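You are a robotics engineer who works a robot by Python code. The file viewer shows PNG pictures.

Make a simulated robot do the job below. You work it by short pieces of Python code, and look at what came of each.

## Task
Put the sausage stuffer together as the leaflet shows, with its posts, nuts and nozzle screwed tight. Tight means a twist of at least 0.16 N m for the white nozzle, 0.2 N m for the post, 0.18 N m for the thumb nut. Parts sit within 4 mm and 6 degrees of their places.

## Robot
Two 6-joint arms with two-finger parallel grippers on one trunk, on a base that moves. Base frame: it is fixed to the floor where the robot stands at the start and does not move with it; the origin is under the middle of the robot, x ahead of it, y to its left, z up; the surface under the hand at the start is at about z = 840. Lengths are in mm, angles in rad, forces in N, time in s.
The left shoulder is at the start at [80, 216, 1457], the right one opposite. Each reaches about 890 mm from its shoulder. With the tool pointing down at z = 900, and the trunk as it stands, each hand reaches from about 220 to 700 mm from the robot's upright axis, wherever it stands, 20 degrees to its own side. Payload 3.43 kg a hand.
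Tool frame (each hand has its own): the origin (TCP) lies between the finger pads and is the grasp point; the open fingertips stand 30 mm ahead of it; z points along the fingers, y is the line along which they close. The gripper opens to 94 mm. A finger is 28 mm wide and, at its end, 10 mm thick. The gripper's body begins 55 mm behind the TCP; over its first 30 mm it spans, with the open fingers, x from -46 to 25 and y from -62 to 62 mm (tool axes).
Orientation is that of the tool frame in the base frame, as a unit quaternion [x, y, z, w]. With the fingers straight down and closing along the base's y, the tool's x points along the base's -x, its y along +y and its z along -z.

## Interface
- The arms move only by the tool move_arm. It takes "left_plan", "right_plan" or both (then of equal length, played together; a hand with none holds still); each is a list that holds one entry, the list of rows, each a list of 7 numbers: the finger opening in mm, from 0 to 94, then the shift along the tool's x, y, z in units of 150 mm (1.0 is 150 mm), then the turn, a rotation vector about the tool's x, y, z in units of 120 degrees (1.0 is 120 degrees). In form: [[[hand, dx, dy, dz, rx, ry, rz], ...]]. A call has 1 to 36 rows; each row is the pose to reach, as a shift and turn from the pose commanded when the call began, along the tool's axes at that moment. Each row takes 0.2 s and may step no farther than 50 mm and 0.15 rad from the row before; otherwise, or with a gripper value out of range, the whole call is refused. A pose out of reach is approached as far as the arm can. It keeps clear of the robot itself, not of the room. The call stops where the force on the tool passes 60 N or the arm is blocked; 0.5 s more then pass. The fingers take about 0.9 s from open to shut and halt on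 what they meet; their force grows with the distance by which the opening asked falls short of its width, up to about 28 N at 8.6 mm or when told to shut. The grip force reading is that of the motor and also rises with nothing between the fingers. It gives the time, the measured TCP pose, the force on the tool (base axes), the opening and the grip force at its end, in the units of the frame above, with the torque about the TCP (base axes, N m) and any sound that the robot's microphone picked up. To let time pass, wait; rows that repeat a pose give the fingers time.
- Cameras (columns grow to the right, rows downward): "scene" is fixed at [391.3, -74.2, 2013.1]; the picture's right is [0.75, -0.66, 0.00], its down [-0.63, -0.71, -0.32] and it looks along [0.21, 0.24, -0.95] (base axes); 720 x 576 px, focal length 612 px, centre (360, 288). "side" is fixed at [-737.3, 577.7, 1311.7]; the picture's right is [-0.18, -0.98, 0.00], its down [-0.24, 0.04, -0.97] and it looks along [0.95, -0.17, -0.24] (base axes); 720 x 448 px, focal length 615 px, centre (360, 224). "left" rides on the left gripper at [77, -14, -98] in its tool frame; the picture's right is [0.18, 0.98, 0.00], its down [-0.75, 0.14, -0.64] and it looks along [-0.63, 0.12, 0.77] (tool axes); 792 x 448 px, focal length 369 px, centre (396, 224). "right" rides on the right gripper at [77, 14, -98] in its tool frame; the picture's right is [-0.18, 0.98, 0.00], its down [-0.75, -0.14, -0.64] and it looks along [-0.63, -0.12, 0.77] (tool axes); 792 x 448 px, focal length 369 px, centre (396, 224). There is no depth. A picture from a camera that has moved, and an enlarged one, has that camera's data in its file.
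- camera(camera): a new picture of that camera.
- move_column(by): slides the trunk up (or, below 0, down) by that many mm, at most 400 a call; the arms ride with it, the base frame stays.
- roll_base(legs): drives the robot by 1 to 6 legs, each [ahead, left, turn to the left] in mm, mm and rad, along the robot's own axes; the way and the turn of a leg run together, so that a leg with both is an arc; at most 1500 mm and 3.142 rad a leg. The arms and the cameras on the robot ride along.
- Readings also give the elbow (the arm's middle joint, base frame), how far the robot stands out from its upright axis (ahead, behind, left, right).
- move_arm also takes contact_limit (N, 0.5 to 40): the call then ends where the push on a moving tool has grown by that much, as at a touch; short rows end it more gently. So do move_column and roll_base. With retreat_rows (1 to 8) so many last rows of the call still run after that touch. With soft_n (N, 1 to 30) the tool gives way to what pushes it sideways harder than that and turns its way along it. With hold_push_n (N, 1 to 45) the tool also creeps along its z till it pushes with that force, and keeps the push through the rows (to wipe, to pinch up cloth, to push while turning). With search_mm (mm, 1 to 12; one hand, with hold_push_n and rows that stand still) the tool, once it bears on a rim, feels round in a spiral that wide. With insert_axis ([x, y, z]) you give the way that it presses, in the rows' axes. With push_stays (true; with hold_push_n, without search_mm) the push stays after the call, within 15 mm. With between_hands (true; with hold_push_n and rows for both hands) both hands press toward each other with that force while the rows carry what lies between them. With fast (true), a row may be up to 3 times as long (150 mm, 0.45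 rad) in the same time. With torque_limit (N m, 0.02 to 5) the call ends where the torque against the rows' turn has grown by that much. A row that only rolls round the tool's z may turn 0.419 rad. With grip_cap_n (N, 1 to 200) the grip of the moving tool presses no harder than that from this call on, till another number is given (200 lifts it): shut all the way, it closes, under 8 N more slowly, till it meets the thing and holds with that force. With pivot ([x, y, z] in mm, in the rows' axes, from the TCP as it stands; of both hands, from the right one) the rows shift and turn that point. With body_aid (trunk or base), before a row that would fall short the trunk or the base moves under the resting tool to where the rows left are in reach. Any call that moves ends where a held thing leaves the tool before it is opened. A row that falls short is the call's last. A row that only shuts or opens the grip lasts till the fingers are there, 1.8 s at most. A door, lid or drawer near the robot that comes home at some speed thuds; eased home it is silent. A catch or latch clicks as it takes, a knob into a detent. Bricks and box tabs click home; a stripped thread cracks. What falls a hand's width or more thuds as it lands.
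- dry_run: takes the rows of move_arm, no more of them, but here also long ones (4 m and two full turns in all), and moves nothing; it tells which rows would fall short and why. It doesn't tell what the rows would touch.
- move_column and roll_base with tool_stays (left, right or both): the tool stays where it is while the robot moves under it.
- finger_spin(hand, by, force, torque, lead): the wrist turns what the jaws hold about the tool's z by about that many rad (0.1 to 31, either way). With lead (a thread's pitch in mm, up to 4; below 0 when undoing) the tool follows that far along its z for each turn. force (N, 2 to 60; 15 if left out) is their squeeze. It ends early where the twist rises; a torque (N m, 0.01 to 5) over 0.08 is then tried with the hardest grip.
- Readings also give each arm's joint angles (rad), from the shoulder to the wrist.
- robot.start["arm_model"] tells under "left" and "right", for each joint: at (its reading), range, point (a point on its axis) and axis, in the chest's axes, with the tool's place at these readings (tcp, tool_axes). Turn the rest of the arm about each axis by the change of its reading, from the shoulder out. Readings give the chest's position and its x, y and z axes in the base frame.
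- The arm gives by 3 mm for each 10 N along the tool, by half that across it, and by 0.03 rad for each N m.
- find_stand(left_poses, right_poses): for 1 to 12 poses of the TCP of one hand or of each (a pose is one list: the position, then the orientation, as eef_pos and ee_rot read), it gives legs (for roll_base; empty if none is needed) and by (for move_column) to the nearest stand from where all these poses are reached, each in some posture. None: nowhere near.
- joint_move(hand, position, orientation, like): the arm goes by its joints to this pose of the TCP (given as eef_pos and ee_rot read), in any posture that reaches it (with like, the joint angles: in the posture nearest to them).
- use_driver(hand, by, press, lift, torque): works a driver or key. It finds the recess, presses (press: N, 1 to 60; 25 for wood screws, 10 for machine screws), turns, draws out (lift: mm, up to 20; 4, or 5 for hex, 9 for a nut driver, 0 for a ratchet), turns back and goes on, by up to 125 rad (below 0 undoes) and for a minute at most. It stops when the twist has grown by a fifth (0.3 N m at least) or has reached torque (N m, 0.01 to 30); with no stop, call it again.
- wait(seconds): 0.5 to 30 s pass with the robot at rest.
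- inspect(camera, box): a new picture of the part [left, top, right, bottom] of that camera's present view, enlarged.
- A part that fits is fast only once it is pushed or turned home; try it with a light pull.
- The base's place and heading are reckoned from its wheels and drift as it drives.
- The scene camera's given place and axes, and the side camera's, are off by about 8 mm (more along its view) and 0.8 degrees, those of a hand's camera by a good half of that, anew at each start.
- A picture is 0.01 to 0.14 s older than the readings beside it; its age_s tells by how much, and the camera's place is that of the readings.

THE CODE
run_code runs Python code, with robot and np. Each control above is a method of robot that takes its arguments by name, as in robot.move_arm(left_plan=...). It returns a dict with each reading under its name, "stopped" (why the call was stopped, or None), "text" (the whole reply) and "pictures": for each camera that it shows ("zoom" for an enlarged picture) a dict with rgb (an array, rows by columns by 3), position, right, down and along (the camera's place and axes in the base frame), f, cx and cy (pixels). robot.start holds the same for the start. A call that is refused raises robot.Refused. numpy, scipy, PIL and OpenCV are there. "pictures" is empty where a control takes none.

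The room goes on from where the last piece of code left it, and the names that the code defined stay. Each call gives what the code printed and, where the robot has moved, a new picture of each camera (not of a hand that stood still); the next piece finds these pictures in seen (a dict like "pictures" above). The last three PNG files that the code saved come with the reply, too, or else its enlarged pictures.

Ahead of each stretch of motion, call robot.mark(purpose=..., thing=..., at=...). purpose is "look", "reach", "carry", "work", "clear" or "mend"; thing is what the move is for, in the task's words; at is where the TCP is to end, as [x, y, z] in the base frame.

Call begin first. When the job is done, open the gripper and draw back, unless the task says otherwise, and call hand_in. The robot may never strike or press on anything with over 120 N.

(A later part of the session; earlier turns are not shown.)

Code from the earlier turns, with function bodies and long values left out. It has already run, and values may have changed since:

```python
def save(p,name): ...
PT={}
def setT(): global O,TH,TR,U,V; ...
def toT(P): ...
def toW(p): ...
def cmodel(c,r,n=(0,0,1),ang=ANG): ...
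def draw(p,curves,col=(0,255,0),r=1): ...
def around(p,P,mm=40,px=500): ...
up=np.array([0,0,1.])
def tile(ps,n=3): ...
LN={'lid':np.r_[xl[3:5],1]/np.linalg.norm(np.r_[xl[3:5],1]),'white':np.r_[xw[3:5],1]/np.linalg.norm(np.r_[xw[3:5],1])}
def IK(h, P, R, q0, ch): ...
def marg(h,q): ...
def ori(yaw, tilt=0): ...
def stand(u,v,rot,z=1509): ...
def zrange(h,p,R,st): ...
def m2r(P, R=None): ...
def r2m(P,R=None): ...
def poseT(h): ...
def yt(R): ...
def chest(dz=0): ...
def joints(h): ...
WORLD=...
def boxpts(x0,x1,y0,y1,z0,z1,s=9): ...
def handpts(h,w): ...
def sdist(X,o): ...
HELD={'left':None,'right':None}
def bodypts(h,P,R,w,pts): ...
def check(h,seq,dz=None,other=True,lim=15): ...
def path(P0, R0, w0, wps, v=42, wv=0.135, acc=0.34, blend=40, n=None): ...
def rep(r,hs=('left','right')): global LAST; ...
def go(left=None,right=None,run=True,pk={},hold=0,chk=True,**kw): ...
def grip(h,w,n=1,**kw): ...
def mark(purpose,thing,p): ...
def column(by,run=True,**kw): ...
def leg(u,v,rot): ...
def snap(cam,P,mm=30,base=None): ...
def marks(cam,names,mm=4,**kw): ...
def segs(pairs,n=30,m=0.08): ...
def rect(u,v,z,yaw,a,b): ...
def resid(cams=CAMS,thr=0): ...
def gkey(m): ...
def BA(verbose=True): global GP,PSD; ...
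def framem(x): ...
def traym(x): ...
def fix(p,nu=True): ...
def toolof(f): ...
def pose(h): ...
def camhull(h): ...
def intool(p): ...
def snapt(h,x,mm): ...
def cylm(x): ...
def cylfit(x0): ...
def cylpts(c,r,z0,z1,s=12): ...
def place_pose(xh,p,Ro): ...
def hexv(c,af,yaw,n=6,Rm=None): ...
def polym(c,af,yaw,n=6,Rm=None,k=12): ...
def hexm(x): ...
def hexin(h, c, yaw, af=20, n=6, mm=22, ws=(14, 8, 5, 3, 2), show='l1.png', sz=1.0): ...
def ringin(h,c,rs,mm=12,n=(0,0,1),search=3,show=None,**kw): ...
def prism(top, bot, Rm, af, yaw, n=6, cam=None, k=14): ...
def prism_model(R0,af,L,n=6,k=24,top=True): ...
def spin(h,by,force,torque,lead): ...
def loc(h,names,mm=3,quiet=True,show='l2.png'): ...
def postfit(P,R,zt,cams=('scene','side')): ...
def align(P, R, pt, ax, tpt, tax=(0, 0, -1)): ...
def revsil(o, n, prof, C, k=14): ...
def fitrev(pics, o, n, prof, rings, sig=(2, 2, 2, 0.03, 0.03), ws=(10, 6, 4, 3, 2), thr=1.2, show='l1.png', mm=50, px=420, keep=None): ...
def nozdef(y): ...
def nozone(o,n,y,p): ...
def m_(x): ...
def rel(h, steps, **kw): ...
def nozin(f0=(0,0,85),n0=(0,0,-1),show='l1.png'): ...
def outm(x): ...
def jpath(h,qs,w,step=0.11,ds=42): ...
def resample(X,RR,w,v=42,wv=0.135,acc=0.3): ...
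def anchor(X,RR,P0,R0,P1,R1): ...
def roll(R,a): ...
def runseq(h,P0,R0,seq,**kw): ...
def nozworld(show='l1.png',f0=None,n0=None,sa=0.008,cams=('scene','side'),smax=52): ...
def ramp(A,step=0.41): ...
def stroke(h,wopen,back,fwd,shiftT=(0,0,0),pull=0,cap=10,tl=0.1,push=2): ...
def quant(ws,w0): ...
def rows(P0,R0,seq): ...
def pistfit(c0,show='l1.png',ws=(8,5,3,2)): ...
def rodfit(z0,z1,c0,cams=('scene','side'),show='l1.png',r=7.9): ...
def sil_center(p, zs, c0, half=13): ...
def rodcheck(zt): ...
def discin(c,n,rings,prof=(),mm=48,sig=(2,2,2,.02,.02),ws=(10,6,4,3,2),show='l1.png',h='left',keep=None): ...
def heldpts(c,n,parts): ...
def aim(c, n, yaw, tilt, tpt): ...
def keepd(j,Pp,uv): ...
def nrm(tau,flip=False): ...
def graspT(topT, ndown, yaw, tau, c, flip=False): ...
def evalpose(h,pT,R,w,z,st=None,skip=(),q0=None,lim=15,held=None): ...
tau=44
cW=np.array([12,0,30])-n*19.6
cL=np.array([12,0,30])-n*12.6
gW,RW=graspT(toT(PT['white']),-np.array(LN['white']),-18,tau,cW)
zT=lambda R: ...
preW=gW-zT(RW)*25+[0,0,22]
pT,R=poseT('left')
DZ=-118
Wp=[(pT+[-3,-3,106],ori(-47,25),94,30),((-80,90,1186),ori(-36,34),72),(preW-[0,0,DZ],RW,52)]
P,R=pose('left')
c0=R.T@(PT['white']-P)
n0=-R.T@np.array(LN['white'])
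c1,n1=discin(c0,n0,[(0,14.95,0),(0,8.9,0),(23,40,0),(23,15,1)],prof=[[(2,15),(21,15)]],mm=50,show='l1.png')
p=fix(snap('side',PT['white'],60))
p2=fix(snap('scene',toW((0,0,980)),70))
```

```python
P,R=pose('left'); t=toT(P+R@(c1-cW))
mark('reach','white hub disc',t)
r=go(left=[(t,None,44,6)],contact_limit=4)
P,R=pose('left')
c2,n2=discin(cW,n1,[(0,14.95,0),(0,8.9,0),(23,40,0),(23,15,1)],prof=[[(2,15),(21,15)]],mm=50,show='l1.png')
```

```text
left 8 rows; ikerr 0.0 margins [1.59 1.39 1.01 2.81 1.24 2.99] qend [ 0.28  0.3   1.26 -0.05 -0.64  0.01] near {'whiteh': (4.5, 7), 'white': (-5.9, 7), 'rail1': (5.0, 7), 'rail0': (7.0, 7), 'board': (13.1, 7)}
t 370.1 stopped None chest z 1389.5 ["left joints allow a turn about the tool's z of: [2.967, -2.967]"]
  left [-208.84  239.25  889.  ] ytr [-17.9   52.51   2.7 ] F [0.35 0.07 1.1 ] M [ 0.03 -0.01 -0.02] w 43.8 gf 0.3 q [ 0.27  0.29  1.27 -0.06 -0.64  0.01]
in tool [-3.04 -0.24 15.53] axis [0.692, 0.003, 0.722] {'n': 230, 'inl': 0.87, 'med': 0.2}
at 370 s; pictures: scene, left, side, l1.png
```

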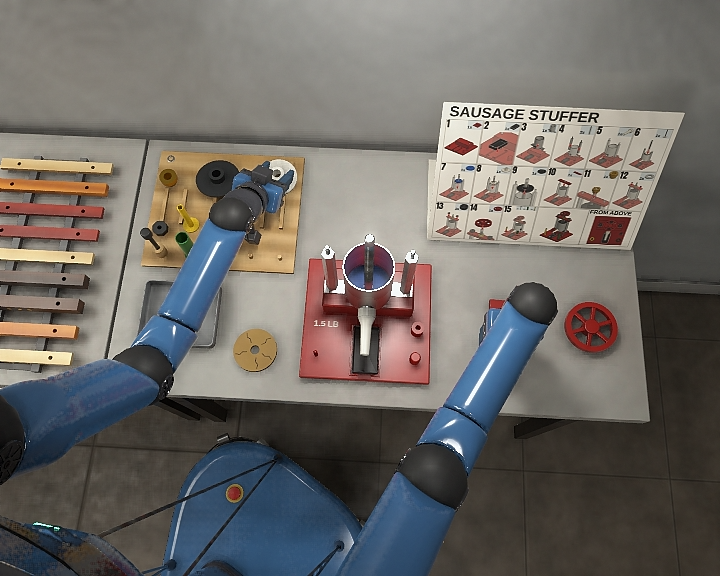

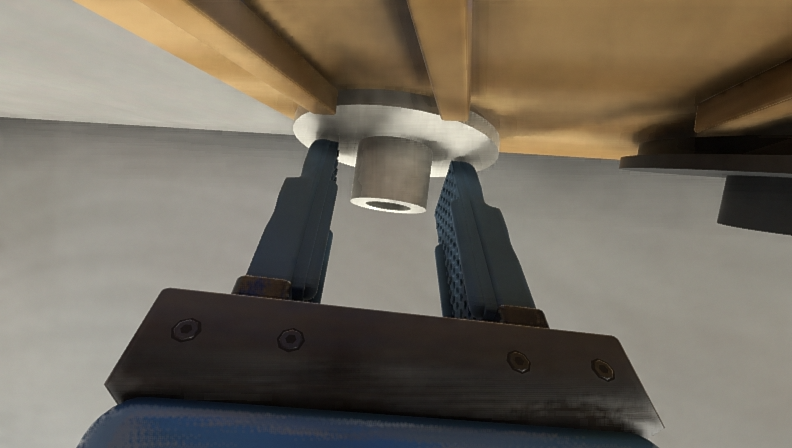

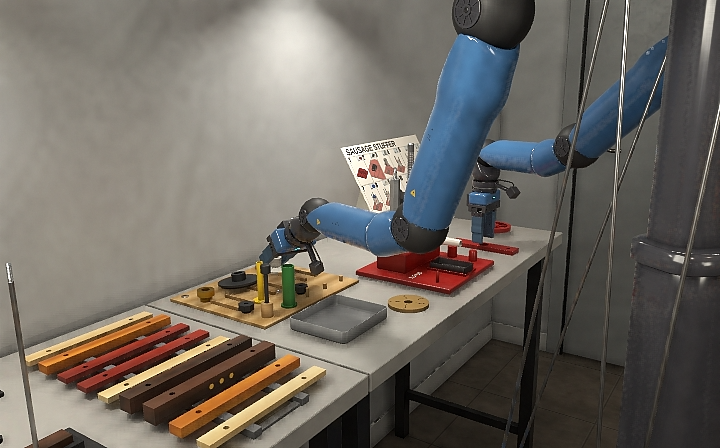

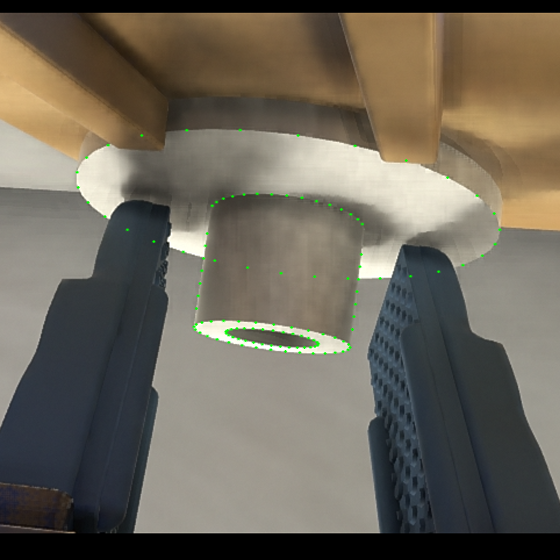

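```python
r=grip('left',15,grip_cap_n=7)
r=grip('left',15,grip_cap_n=24)
cw_,nw_=discin(c2,n2,[(0,14.95,0),(0,8.9,0),(23,40,0),(23,15,1)],prof=[[(2,15),(21,15)]],mm=50,show='l1.png')
WORLD.pop('white',None); WORLD.pop('whiteh',None)
HELD['left']=heldpts(cw_,nw_,[(15,0,23),(40,23,30)])
pT,R=poseT('left')
tg,Rt=aim(cw_,nw_,-18,tau,(-1.05,-1.15,1183))
Wp=[(pT+[0,2,60],None,None,22),((-125,125,1150),Rt,None),(tg+[-14,18,12],None,None),(tg,None,None,14)]
s=go(left=Wp,run=False,pk=dict(blend=40,v=38))
```

```text
t 371.7 stopped None chest z 1389.5 ["left joints allow a turn about the tool's z of: [2.967, -2.967]"]
  left [-210.04  239.9   890.  ] ytr [-18.03  52.96   2.8 ] F [-0.35  0.5   2.2 ] M [-0.02 -0.01  0.02] w 28.6 gf 6.9 q [ 0.27  0.29  1.27 -0.06 -0.64  0.01]
t 372.1 stopped None chest z 1389.5 ["left joints allow a turn about the tool's z of: [2.967, -2.967]"]
  left [-210.04  239.9   890.  ] ytr [-17.88  52.97   2.85] F [-0.43 -0.14  1.5 ] M [0.03 0.03 0.02] w 28.0 gf 21.8 q [ 0.27  0.29  1.27 -0.06 -0.64  0.01]
in tool [-2.24  0.14 15.95] axis [0.696, -0.0, 0.718] {'n': 222, 'inl': 0.88, 'med': 0.22}
left 18 rows; ikerr 0.0 margins [1.42 1.43 0.46 2.35 0.08 2.62] qend [-0.45  0.5   2.09 -0.52 -1.92  0.38] near {'table': (13.6, 0), 'board': (6.9, 0), 'rail0': (-0.8, 0), 'rail1': (-0.8, 0), 'rod': (14.1, 13)}
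every row is in reach
at 372 s; pictures: scene, left, side, l1.png
```

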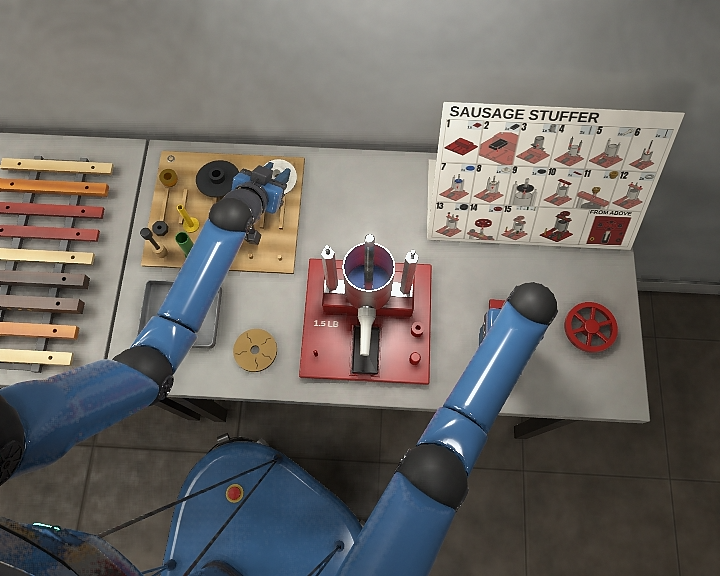

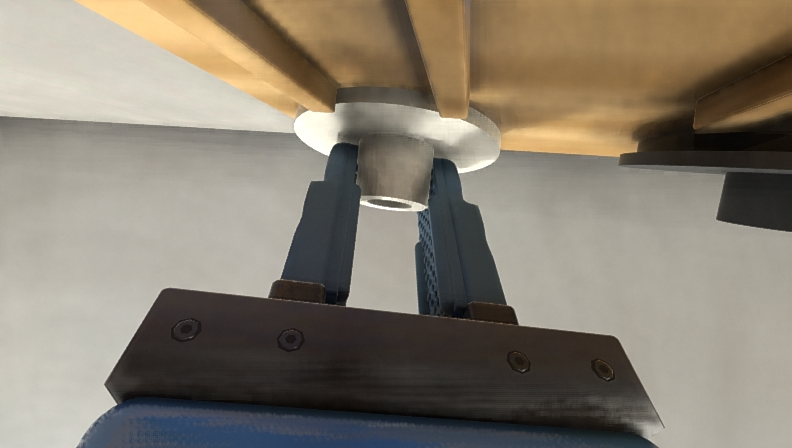

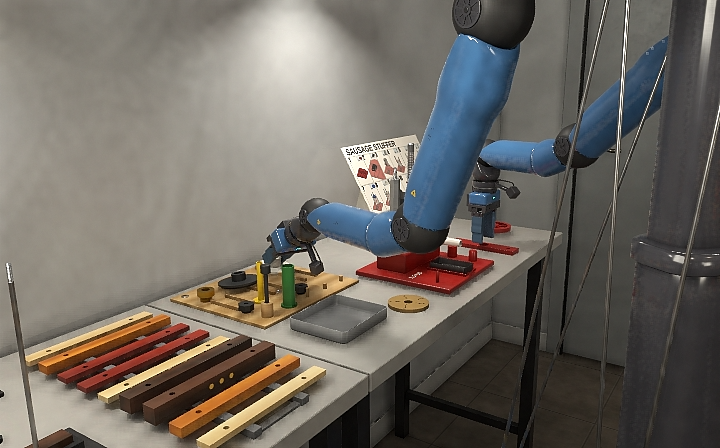

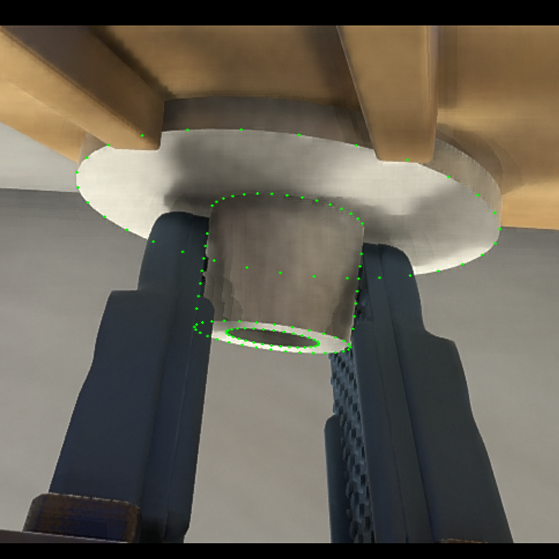

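```python
Wp=[(pT+[0,3,60],None,None,18),((-125,125,1150),Rt,None),(tg+[-14,18,12],None,None),(tg,None,None,14)]
mark('carry','white hub disc',tg)
r=go(left=Wp,pk=dict(blend=35,v=38),chk=False)
cw_,nw_=discin(cw_,nw_,[(0,14.95,0),(0,8.9,0),(23,40,0),(23,15,1)],prof=[[(2,15),(21,15)]],mm=60,show='l1.png')
P,R=pose('left'); c=P+R@cw_; print('by readings',toT(c),R@nw_)
ps=[fix(snap('side',c,60)),fix(snap('scene',c,60))]
save(tile([around(ps[0],c+[0,0,-25],60,600),around(ps[1],c,60,600)],2),'l2.png')
```

```text
t 376.4 stopped None chest z 1389.5 ["left joints allow a turn about the tool's z of: [3.316, -2.618]"]
  left [  -5.72  -11.68 1195.1 ] ytr [-17.97  43.85  -0.35] F [ 0.14 -0.28 -0.7 ] M [-0.01  0.01 -0.01] w 27.9 gf 21.7 q [-0.45  0.51  2.09 -0.51 -1.93  0.38]
in tool [-2.31  0.17 16.07] axis [0.695, 0.001, 0.719] {'n': 227, 'inl': 0.88, 'med': 0.37}
by readings [  -1.42    0.15 1184.52] [-0. -0. -1.]
at 376 s; pictures: scene, left, side, l1.png, l2.png
```

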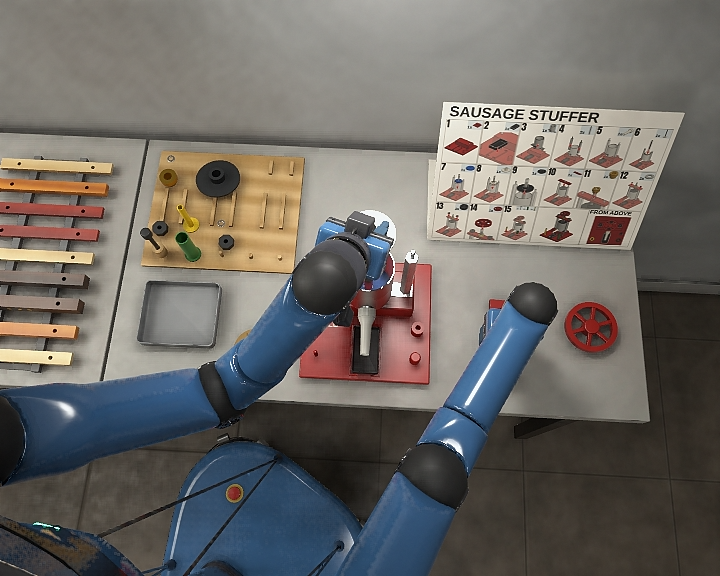

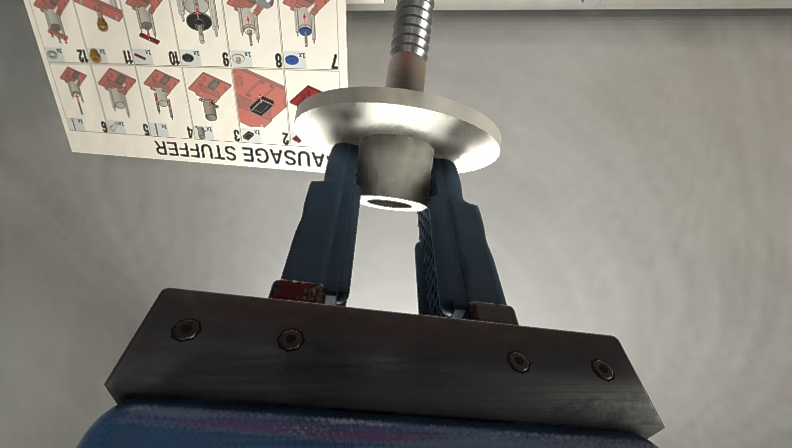

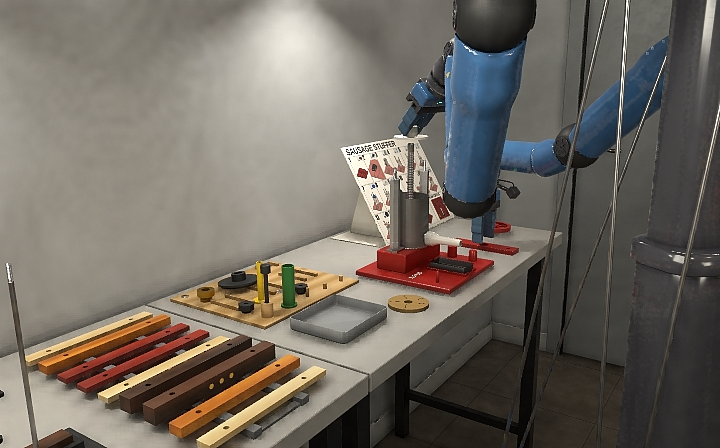

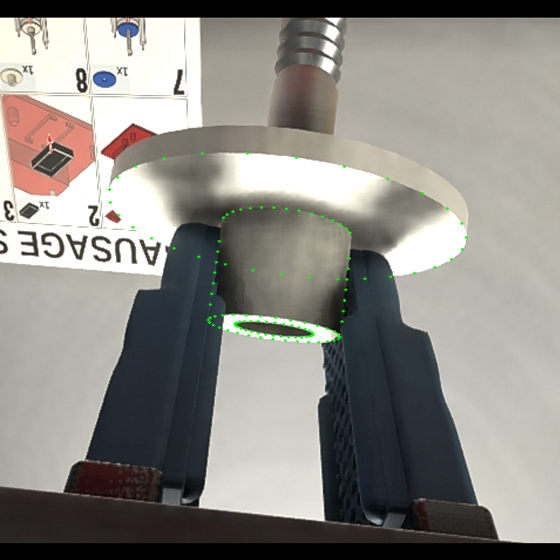

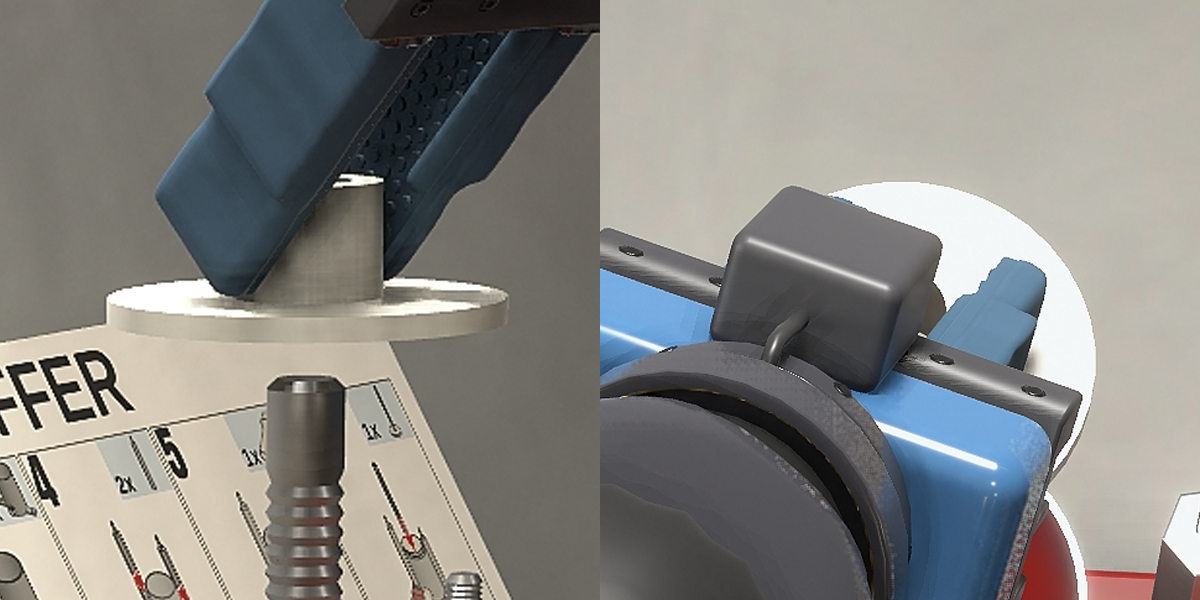

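```python
def keepw(j,Pp,uv):
    T_=toT(Pp)-toT(c); a=np.degrees(np.arctan2(T_[:,1],T_[:,0]))
    if j==1: return (a>-5)&(a<105)&(T_[:,2]>-25.5)
    return np.ones(len(uv),bool)
o_,n_,i=fitrev(ps,c,R@nw_,[],[(23,40,0),(28,40,1)],sig=(2,2,2,.005,.005),ws=(12,8,5,3,2),show='l1.png',mm=50,px=600,keep=keepw); print('disc',toT(o_),n_,i)
pr=fix(snap('side',toW((-1,-1,1135)),25))
o2,n2,i=fitrev([pr],toW((-1.05,-1.15,1143.9)),[0,0,-1],[[(3,8),(18,8)]],[(0,5.5,0)],sig=(2,2,2,.003,.003),ws=(12,8,6,4,3),show=None); print('rod side',toT(o2),i)
P,R=pose('left'); rt=R.T@(PT['rod']-P)
ph=snapt('left',rt+nw_*15,25)
o3,n3,i=fitrev([ph],rt,R.T@[0,0,-1],[[(12,8),(19,8)],[(22,7.8),(36,7.8)]],[],sig=(2,2,2,.003,.003),ws=(12,8,6,4,3),show='l2.png',mm=25); print('rod in tool',o3,'pred',rt,'disc axis there',cw_+nw_*((o3-cw_)@nw_),i)
```

```text
disc [   0.71   -0.32 1185.65] [-0.08  0.01 -1.  ] {'n': 100, 'inl': 0.48, 'med': 1.11}
rod side [  -0.74   -1.4  1144.33] {'n': 88, 'inl': 0.82, 'med': 0.47}
rod in tool [25.    0.16 45.63] pred [26.64 -0.39 44.54] disc axis there [25.65  0.2  45.01] {'n': 56, 'inl': 0.66, 'med': 0.31}
at 376 s; pictures: l1.png, l2.png
```

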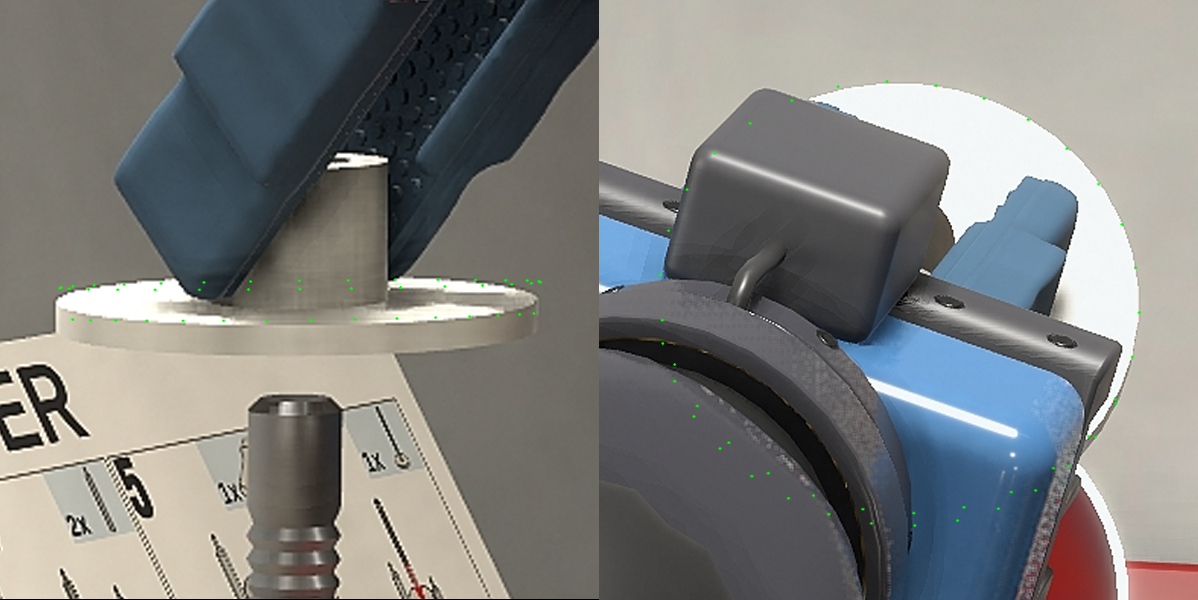

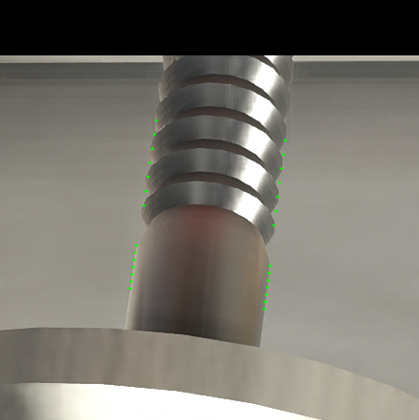

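```python
pT,R=poseT('left'); X0=handpts('left',28)
for dz in (-155,-160,-165,-170):
    X=toT(toW(pT+[0,0,dz])+X0@R.T); m=X[:,2]<1022; rr=np.hypot(X[m,0]+1,X[m,1]+1); print(dz,'hub top',1184.5+dz,'gap to bore',(43.3-rr[rr<70]).min().round(1),{k:round(float(sdist(X,WORLD[k]).min()),1) for k in('rod','postL','psL','postR','psR','nozzle')})
```

```text
-155 hub top 1029.5 gap to bore 15.8 {'rod': 5.4, 'postL': 20.7, 'psL': 14.3, 'postR': 32.4, 'psR': 40.0, 'nozzle': 104.7}
-160 hub top 1024.5 gap to bore 8.4 {'rod': 5.4, 'postL': 17.8, 'psL': 14.3, 'postR': 32.4, 'psR': 40.0, 'nozzle': 101.1}
-165 hub top 1019.5 gap to bore 5.8 {'rod': 5.4, 'postL': 14.2, 'psL': 14.3, 'postR': 32.4, 'psR': 40.0, 'nozzle': 97.6}
-170 hub top 1014.5 gap to bore 2.8 {'rod': 5.4, 'postL': 11.6, 'psL': 14.3, 'postR': 32.4, 'psR': 40.0, 'nozzle': 94.2}
at 376 s; pictures: none, as the robot has not moved
```

```python
d=np.array([0.2,0.5,0]); t=pT+d+[0,0,-160]
mark('carry','white hub disc',t)
r=go(left=[(pT+d+[0,0,-7],None,None,5),(t,None,None,6)],chk=False,contact_limit=6)
P,R=pose('left'); print(toT(P+R@cw_))
p=fix(snap('side',toW((0,0,1080)),80)); save(around(p,toW((0,0,1080)),80,600),'l1.png')
```

```text
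t 383.1 stopped None chest z 1389.5 ["left joints allow a turn about the tool's z of: [3.491, -2.269]"]
  left [  -5.29  -10.98 1034.2 ] ytr [-17.93  43.87  -0.24] F [-0.36 -0.21 -0.2 ] M [-0.03  0.    0.  ] w 28.0 gf 21.6 q [-0.44  0.23  1.91 -0.47 -1.52  0.6 ]
[  -1.14    1.48 1024.04]
at 383 s; pictures: scene, left, side, l1.png
```

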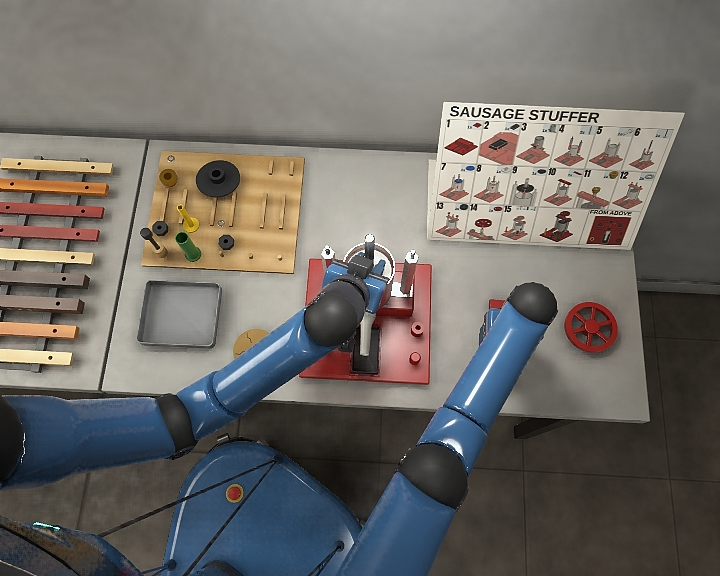

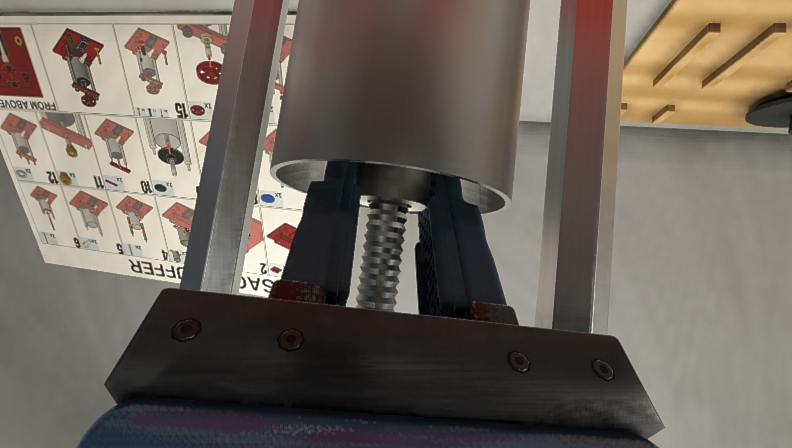

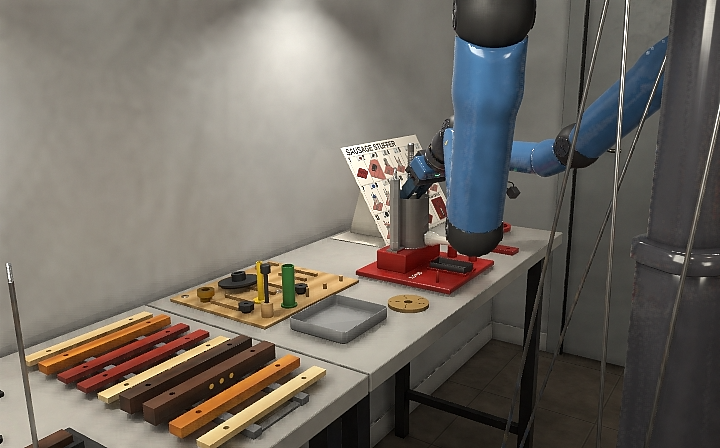

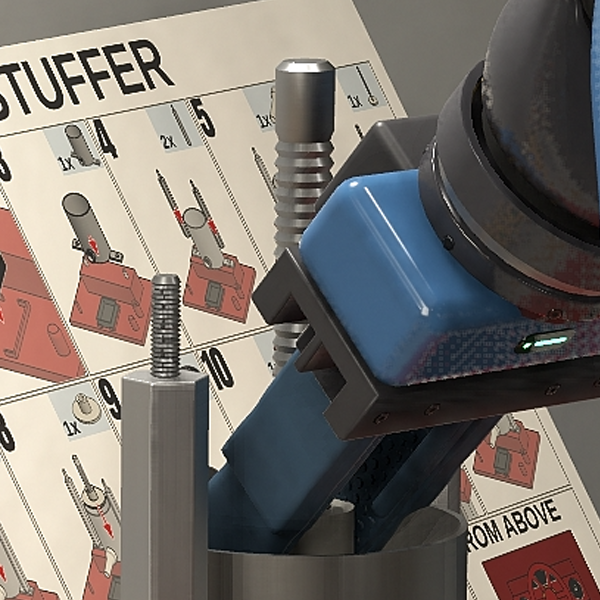

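```python
pT,R=poseT('left')
mark('clear','white hub disc',pT)
r=grip('left',35); print([l for l in r['text'].split('\n') if 'sound' in l.lower() or 'heard' in l.lower()])
HELD['left']=None
gL,RL=graspT(toT(PT['lid']),-np.array(LN['lid']),4,tau,cL); preL=gL-zT(RL)*22+[0,0,22]
print(evalpose('left',gL,RL,46,1390,skip=('lid','lidh'),lim=30))
pT,R=poseT('left')
Wp=[(pT-zT(R)*25+[0,0,14],None,None,14),(pT-zT(R)*70+[0,0,62],None,None),((-160,30,1140),ori(-8,40),42),((-310,200,1020),RL,52),(preL,None,None,25)]
s=go(left=Wp,run=False,pk=dict(blend=35))
save(around(fix(snap('scene',toW((0,0,980)),70)),toW((0,0,980)),70,500),'l1.png')
```

```text
t 383.6 stopped None chest z 1389.5 ["left joints allow a turn about the tool's z of: [3.491, -2.269]"]
  left [  -3.95  -11.92 1035.7 ] ytr [-17.93  43.87  -0.24] F [-0.28 -0.14  0.2 ] M [-0.02  0.02 -0.03] w 35.0 gf 0.3 q [-0.45  0.23  1.91 -0.48 -1.52  0.6 ]
[]
(np.float64(0.0), np.float64(0.95), array([ 0.43,  0.33,  1.35, -0.17, -1.06,  0.26]), {'table': 23.1, 'board': 16.4, 'yel': 25.5, 'rail3': 26.5})
left 21 rows; ikerr 0.0 margins [1.36 1.38 0.27 2.33 0.08 2.41] qend [ 0.43  0.3   1.52 -0.16 -1.2   0.25] near {'cyl': (-10.3, 0), 'rod': (8.7, 0)}
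every row is in reach
at 384 s; pictures: scene, left, side, l1.png
```

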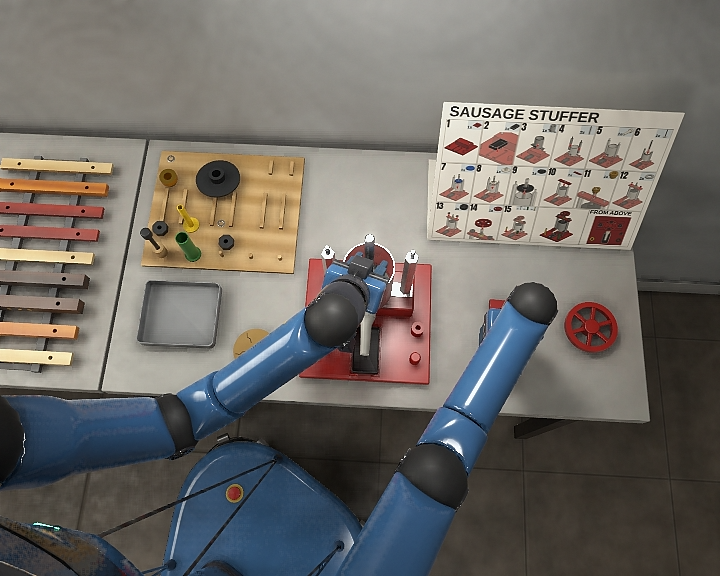

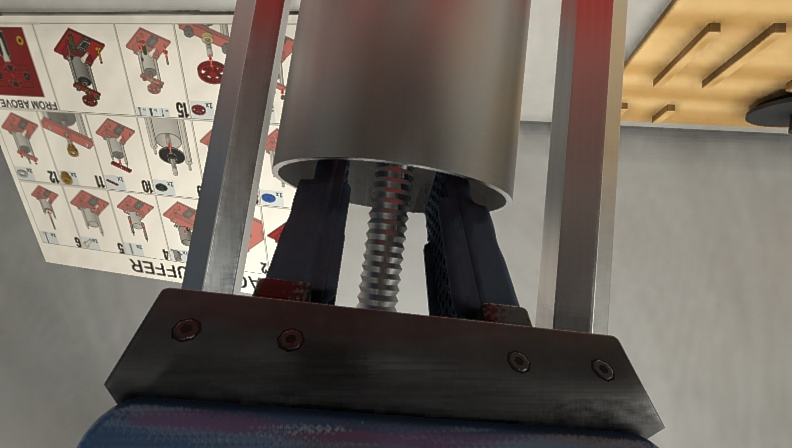

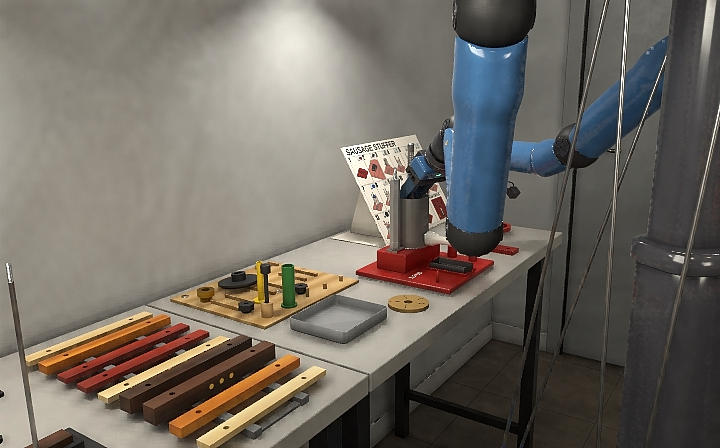

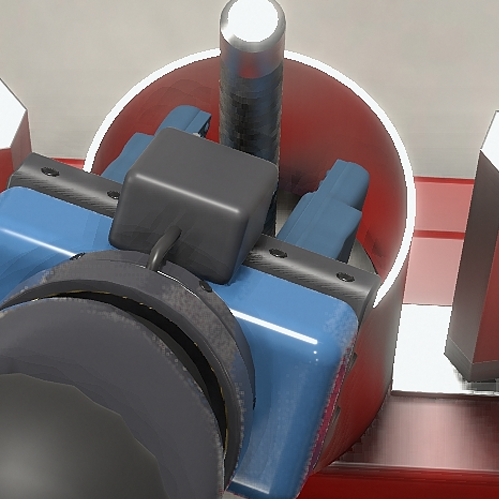

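```python
mark('reach','black lid',preL)
r=go(left=Wp,pk=dict(blend=35),chk=False)
P,R=pose('left'); c0=R.T@(PT['lid']-P); n0=-R.T@np.array(LN['lid']); print(c0,n0)
c1,n1=discin(c0,n0,[(0,15.95,0),(0,9.4,0),(16,47,0),(16,16,1)],prof=[[(2,16),(14,16)]],mm=58,show='l1.png')
print(toT(P+R@c1),R@n1)
p2=fix(snap('scene',toW((0,0,980)),70))
o_,n_,i=fitrev([p2],toW((-1,-1,950)),[0,0,-1],[],[(0,14.95,1),(23,15,1)],sig=(.7,.7,6,.003,.003),ws=(12,8,5,3,2),show=None); print(toT(o_),i)
L=[cmodel(toW((-1,-1,z)),rr,up,np.linspace(0,6.28,40))[0] for z,rr in((950,15),(927,40))]
save(draw(around(p2,toW((0,0,980)),70,600),L,r=.8),'l2.png')
```

```text
t 388.3 stopped None chest z 1389.5 ["left joints allow a turn about the tool's z of: [3.142, -2.618]"]
  left [-332.25  223.69  933.7 ] ytr [ 3.89 36.99  0.51] F [-0.14  0.14 -1.1 ] M [ 0.    0.01 -0.03] w 51.7 gf 0.0 q [ 0.43  0.3   1.53 -0.15 -1.2   0.24]
[16.12 -1.17 59.31] [0.7  0.   0.72]
in tool [14.06 -1.68 59.97] axis [0.695, -0.001, 0.719] {'n': 234, 'inl': 0.84, 'med': 0.17}
[-333.    248.18  876.07] [-0.08 -0.09 -0.99]
[ -0.3   -1.25 950.98] {'n': 60, 'inl': 0.75, 'med': 0.27}
at 388 s; pictures: scene, left, side, l1.png, l2.png
```

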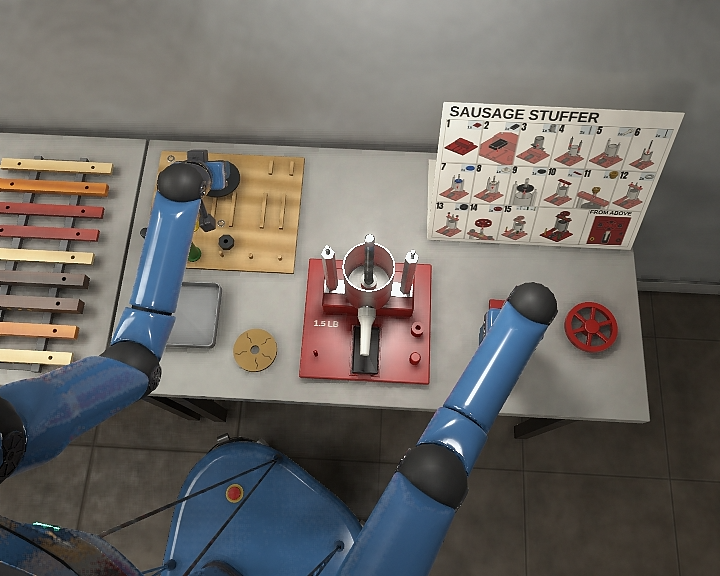

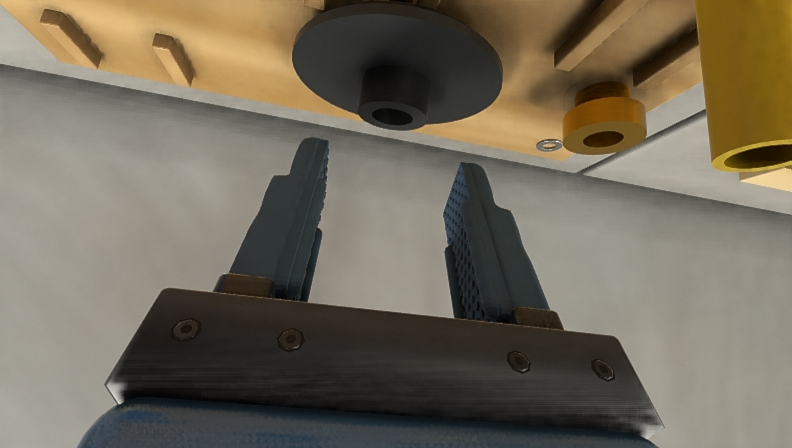

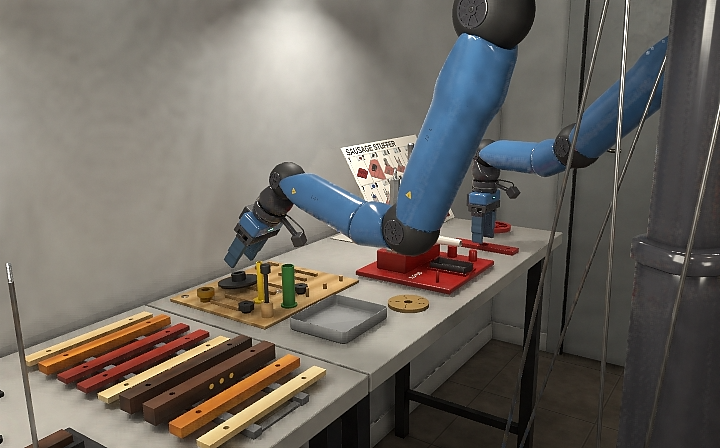

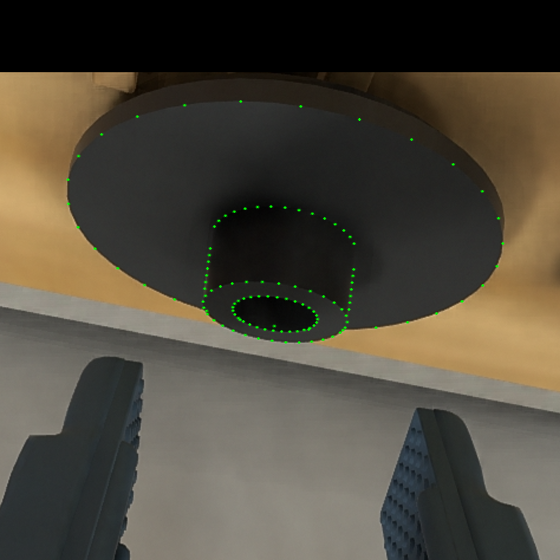

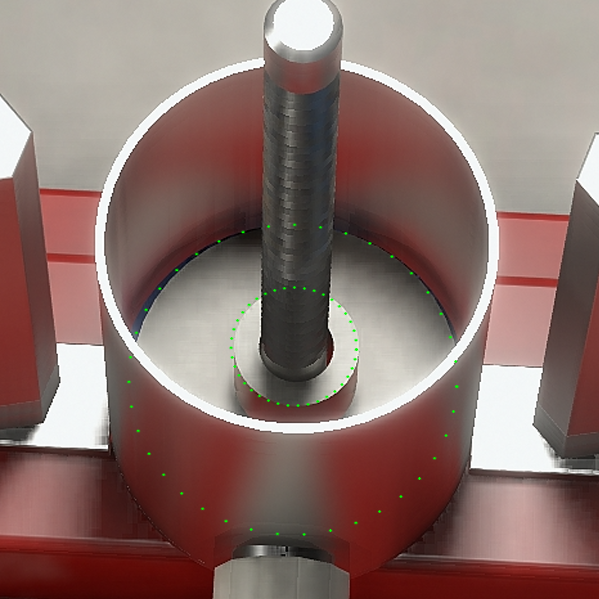

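```python
P,R=pose('left'); cL2=np.array([3.0,0,20.4]); t=toT(P+R@(c1-cL2))
mark('reach','black lid',t)
r=go(left=[(t,None,44,6)],contact_limit=4)
RL_=[(0,15.95,0),(0,9.4,0),(16,47,0),(16,16,1)]
c2,n2=discin(cL2,n1,RL_,prof=[[(2,16),(14,16)]],mm=58,show='l1.png')
```

```text
left 8 rows; ikerr 0.0 margins [1.43 1.45 1.06 2.7  0.83 2.74] qend [ 0.43  0.34  1.35 -0.16 -1.05  0.26] near {'lidh': (4.3, 7), 'lid': (-4.4, 7)}
t 390.4 stopped None chest z 1389.5 ["left joints allow a turn about the tool's z of: [3.142, -2.618]"]
  left [-333.22  240.18  894.3 ] ytr [ 3.89 36.99  0.51] F [-0.36 -0.49 -0.4 ] M [ 0.03 -0.03 -0.04] w 44.0 gf 0.0 q [ 0.44  0.33  1.35 -0.16 -1.06  0.26]
in tool [ 3.31 -0.22 19.9 ] axis [0.695, -0.001, 0.719] {'n': 223, 'inl': 0.94, 'med': 0.16}
at 390 s; pictures: scene, left, side, l1.png
```

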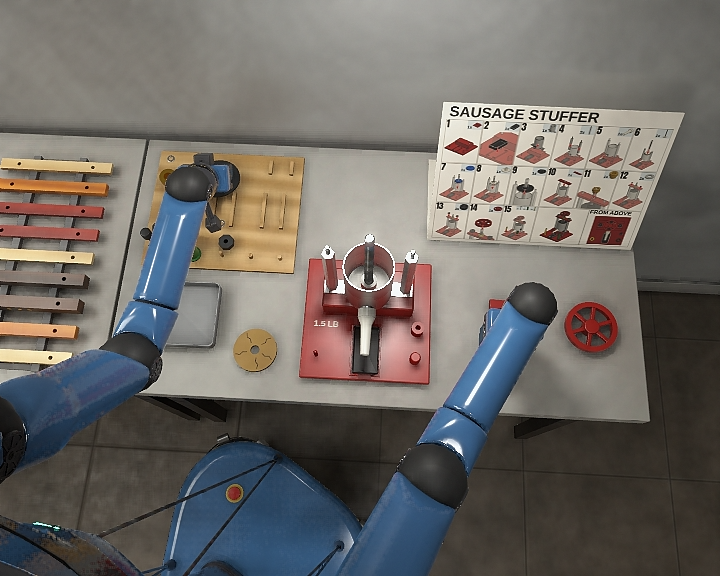

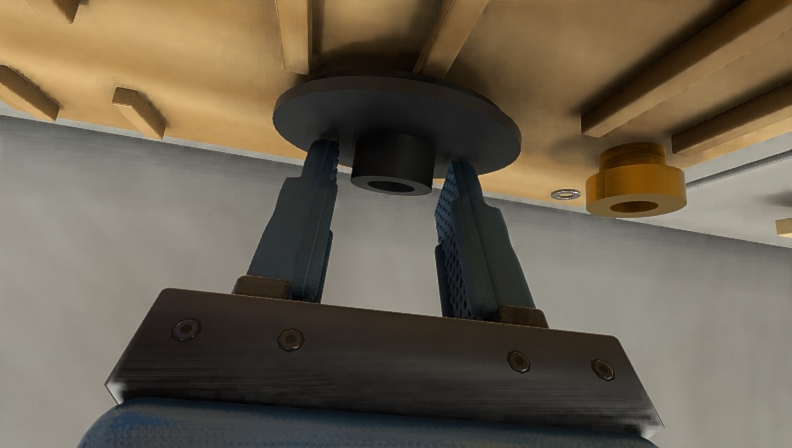

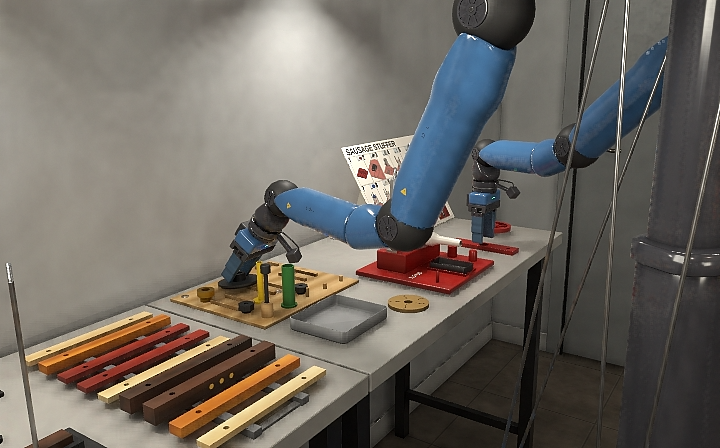

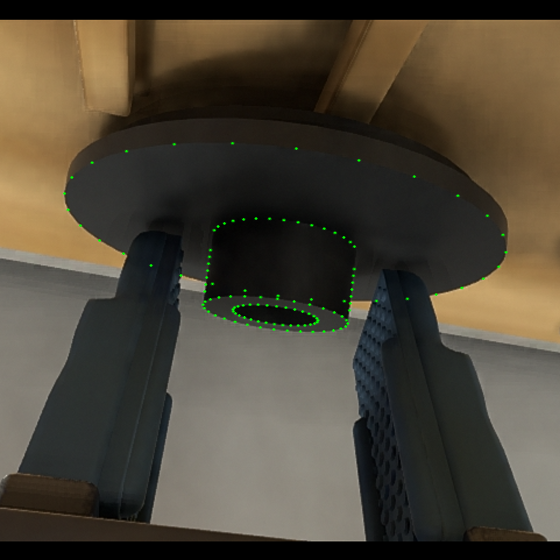

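```python
r=grip('left',15,grip_cap_n=7)
r=grip('left',15,grip_cap_n=26)
cl_,nl_=discin(c2,n2,RL_,prof=[[(2,16),(14,16)]],mm=58,show=None)
WORLD.pop('lid',None); WORLD.pop('lidh',None)
HELD['left']=heldpts(cl_,nl_,[(16,0,16),(47,16,20),(42.5,20,27)])
pb=fix(snap('left',PT['brass']-[0,0,10],28)); pw=fix(snap('left',PT['w1'],14))
save(tile([around(pb,PT['brass']-[0,0,10],28,520),around(pw,PT['w1'],14,520)],2),'l1.png')
pT,R=poseT('left')
tg,Rt=aim(cl_,nl_,-18,tau,(-1.0,-1.2,1181))
Wp=[(pT+[0,0,65],None,None,18),((-200,160,1130),ori(-8,42),None),(tg+[-25,18,12],Rt,None),(tg,None,None,14)]
s=go(left=Wp,run=False,pk=dict(blend=40,v=38))
```

```text
t 392.1 stopped None chest z 1389.5 ["left joints allow a turn about the tool's z of: [3.142, -2.618]"]
  left [-332.73  240.38  894.6 ] ytr [ 3.89 36.99  0.51] F [-0.77  0.36  0.5 ] M [-0.02 -0.01  0.  ] w 31.4 gf 5.0 q [ 0.43  0.34  1.35 -0.16 -1.06  0.26]
t 392.8 stopped None chest z 1389.5 ["left joints allow a turn about the tool's z of: [3.142, -2.618]"]
  left [-332.66  240.17  894.6 ] ytr [ 3.88 37.08  0.46] F [-0.29 -0.56  2.4 ] M [-0.01 -0.02 -0.04] w 31.0 gf 26.5 q [ 0.43  0.34  1.35 -0.17 -1.06  0.26]
in tool [ 3.5   0.16 20.05] axis [0.697, -0.001, 0.717] {'n': 225, 'inl': 0.88, 'med': 0.18}
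left 21 rows; ikerr 0.0 margins [1.42 1.49 0.42 2.35 0.06 2.63] qend [-0.45  0.51  2.09 -0.52 -1.92  0.37] near {'table': (11.7, 0), 'board': (5.0, 0), 'rail2': (6.7, 0), 'rail3': (5.0, 0), 'rod': (14.8, 16)}
every row is in reach
at 393 s; pictures: scene, left, side, l1.png
```

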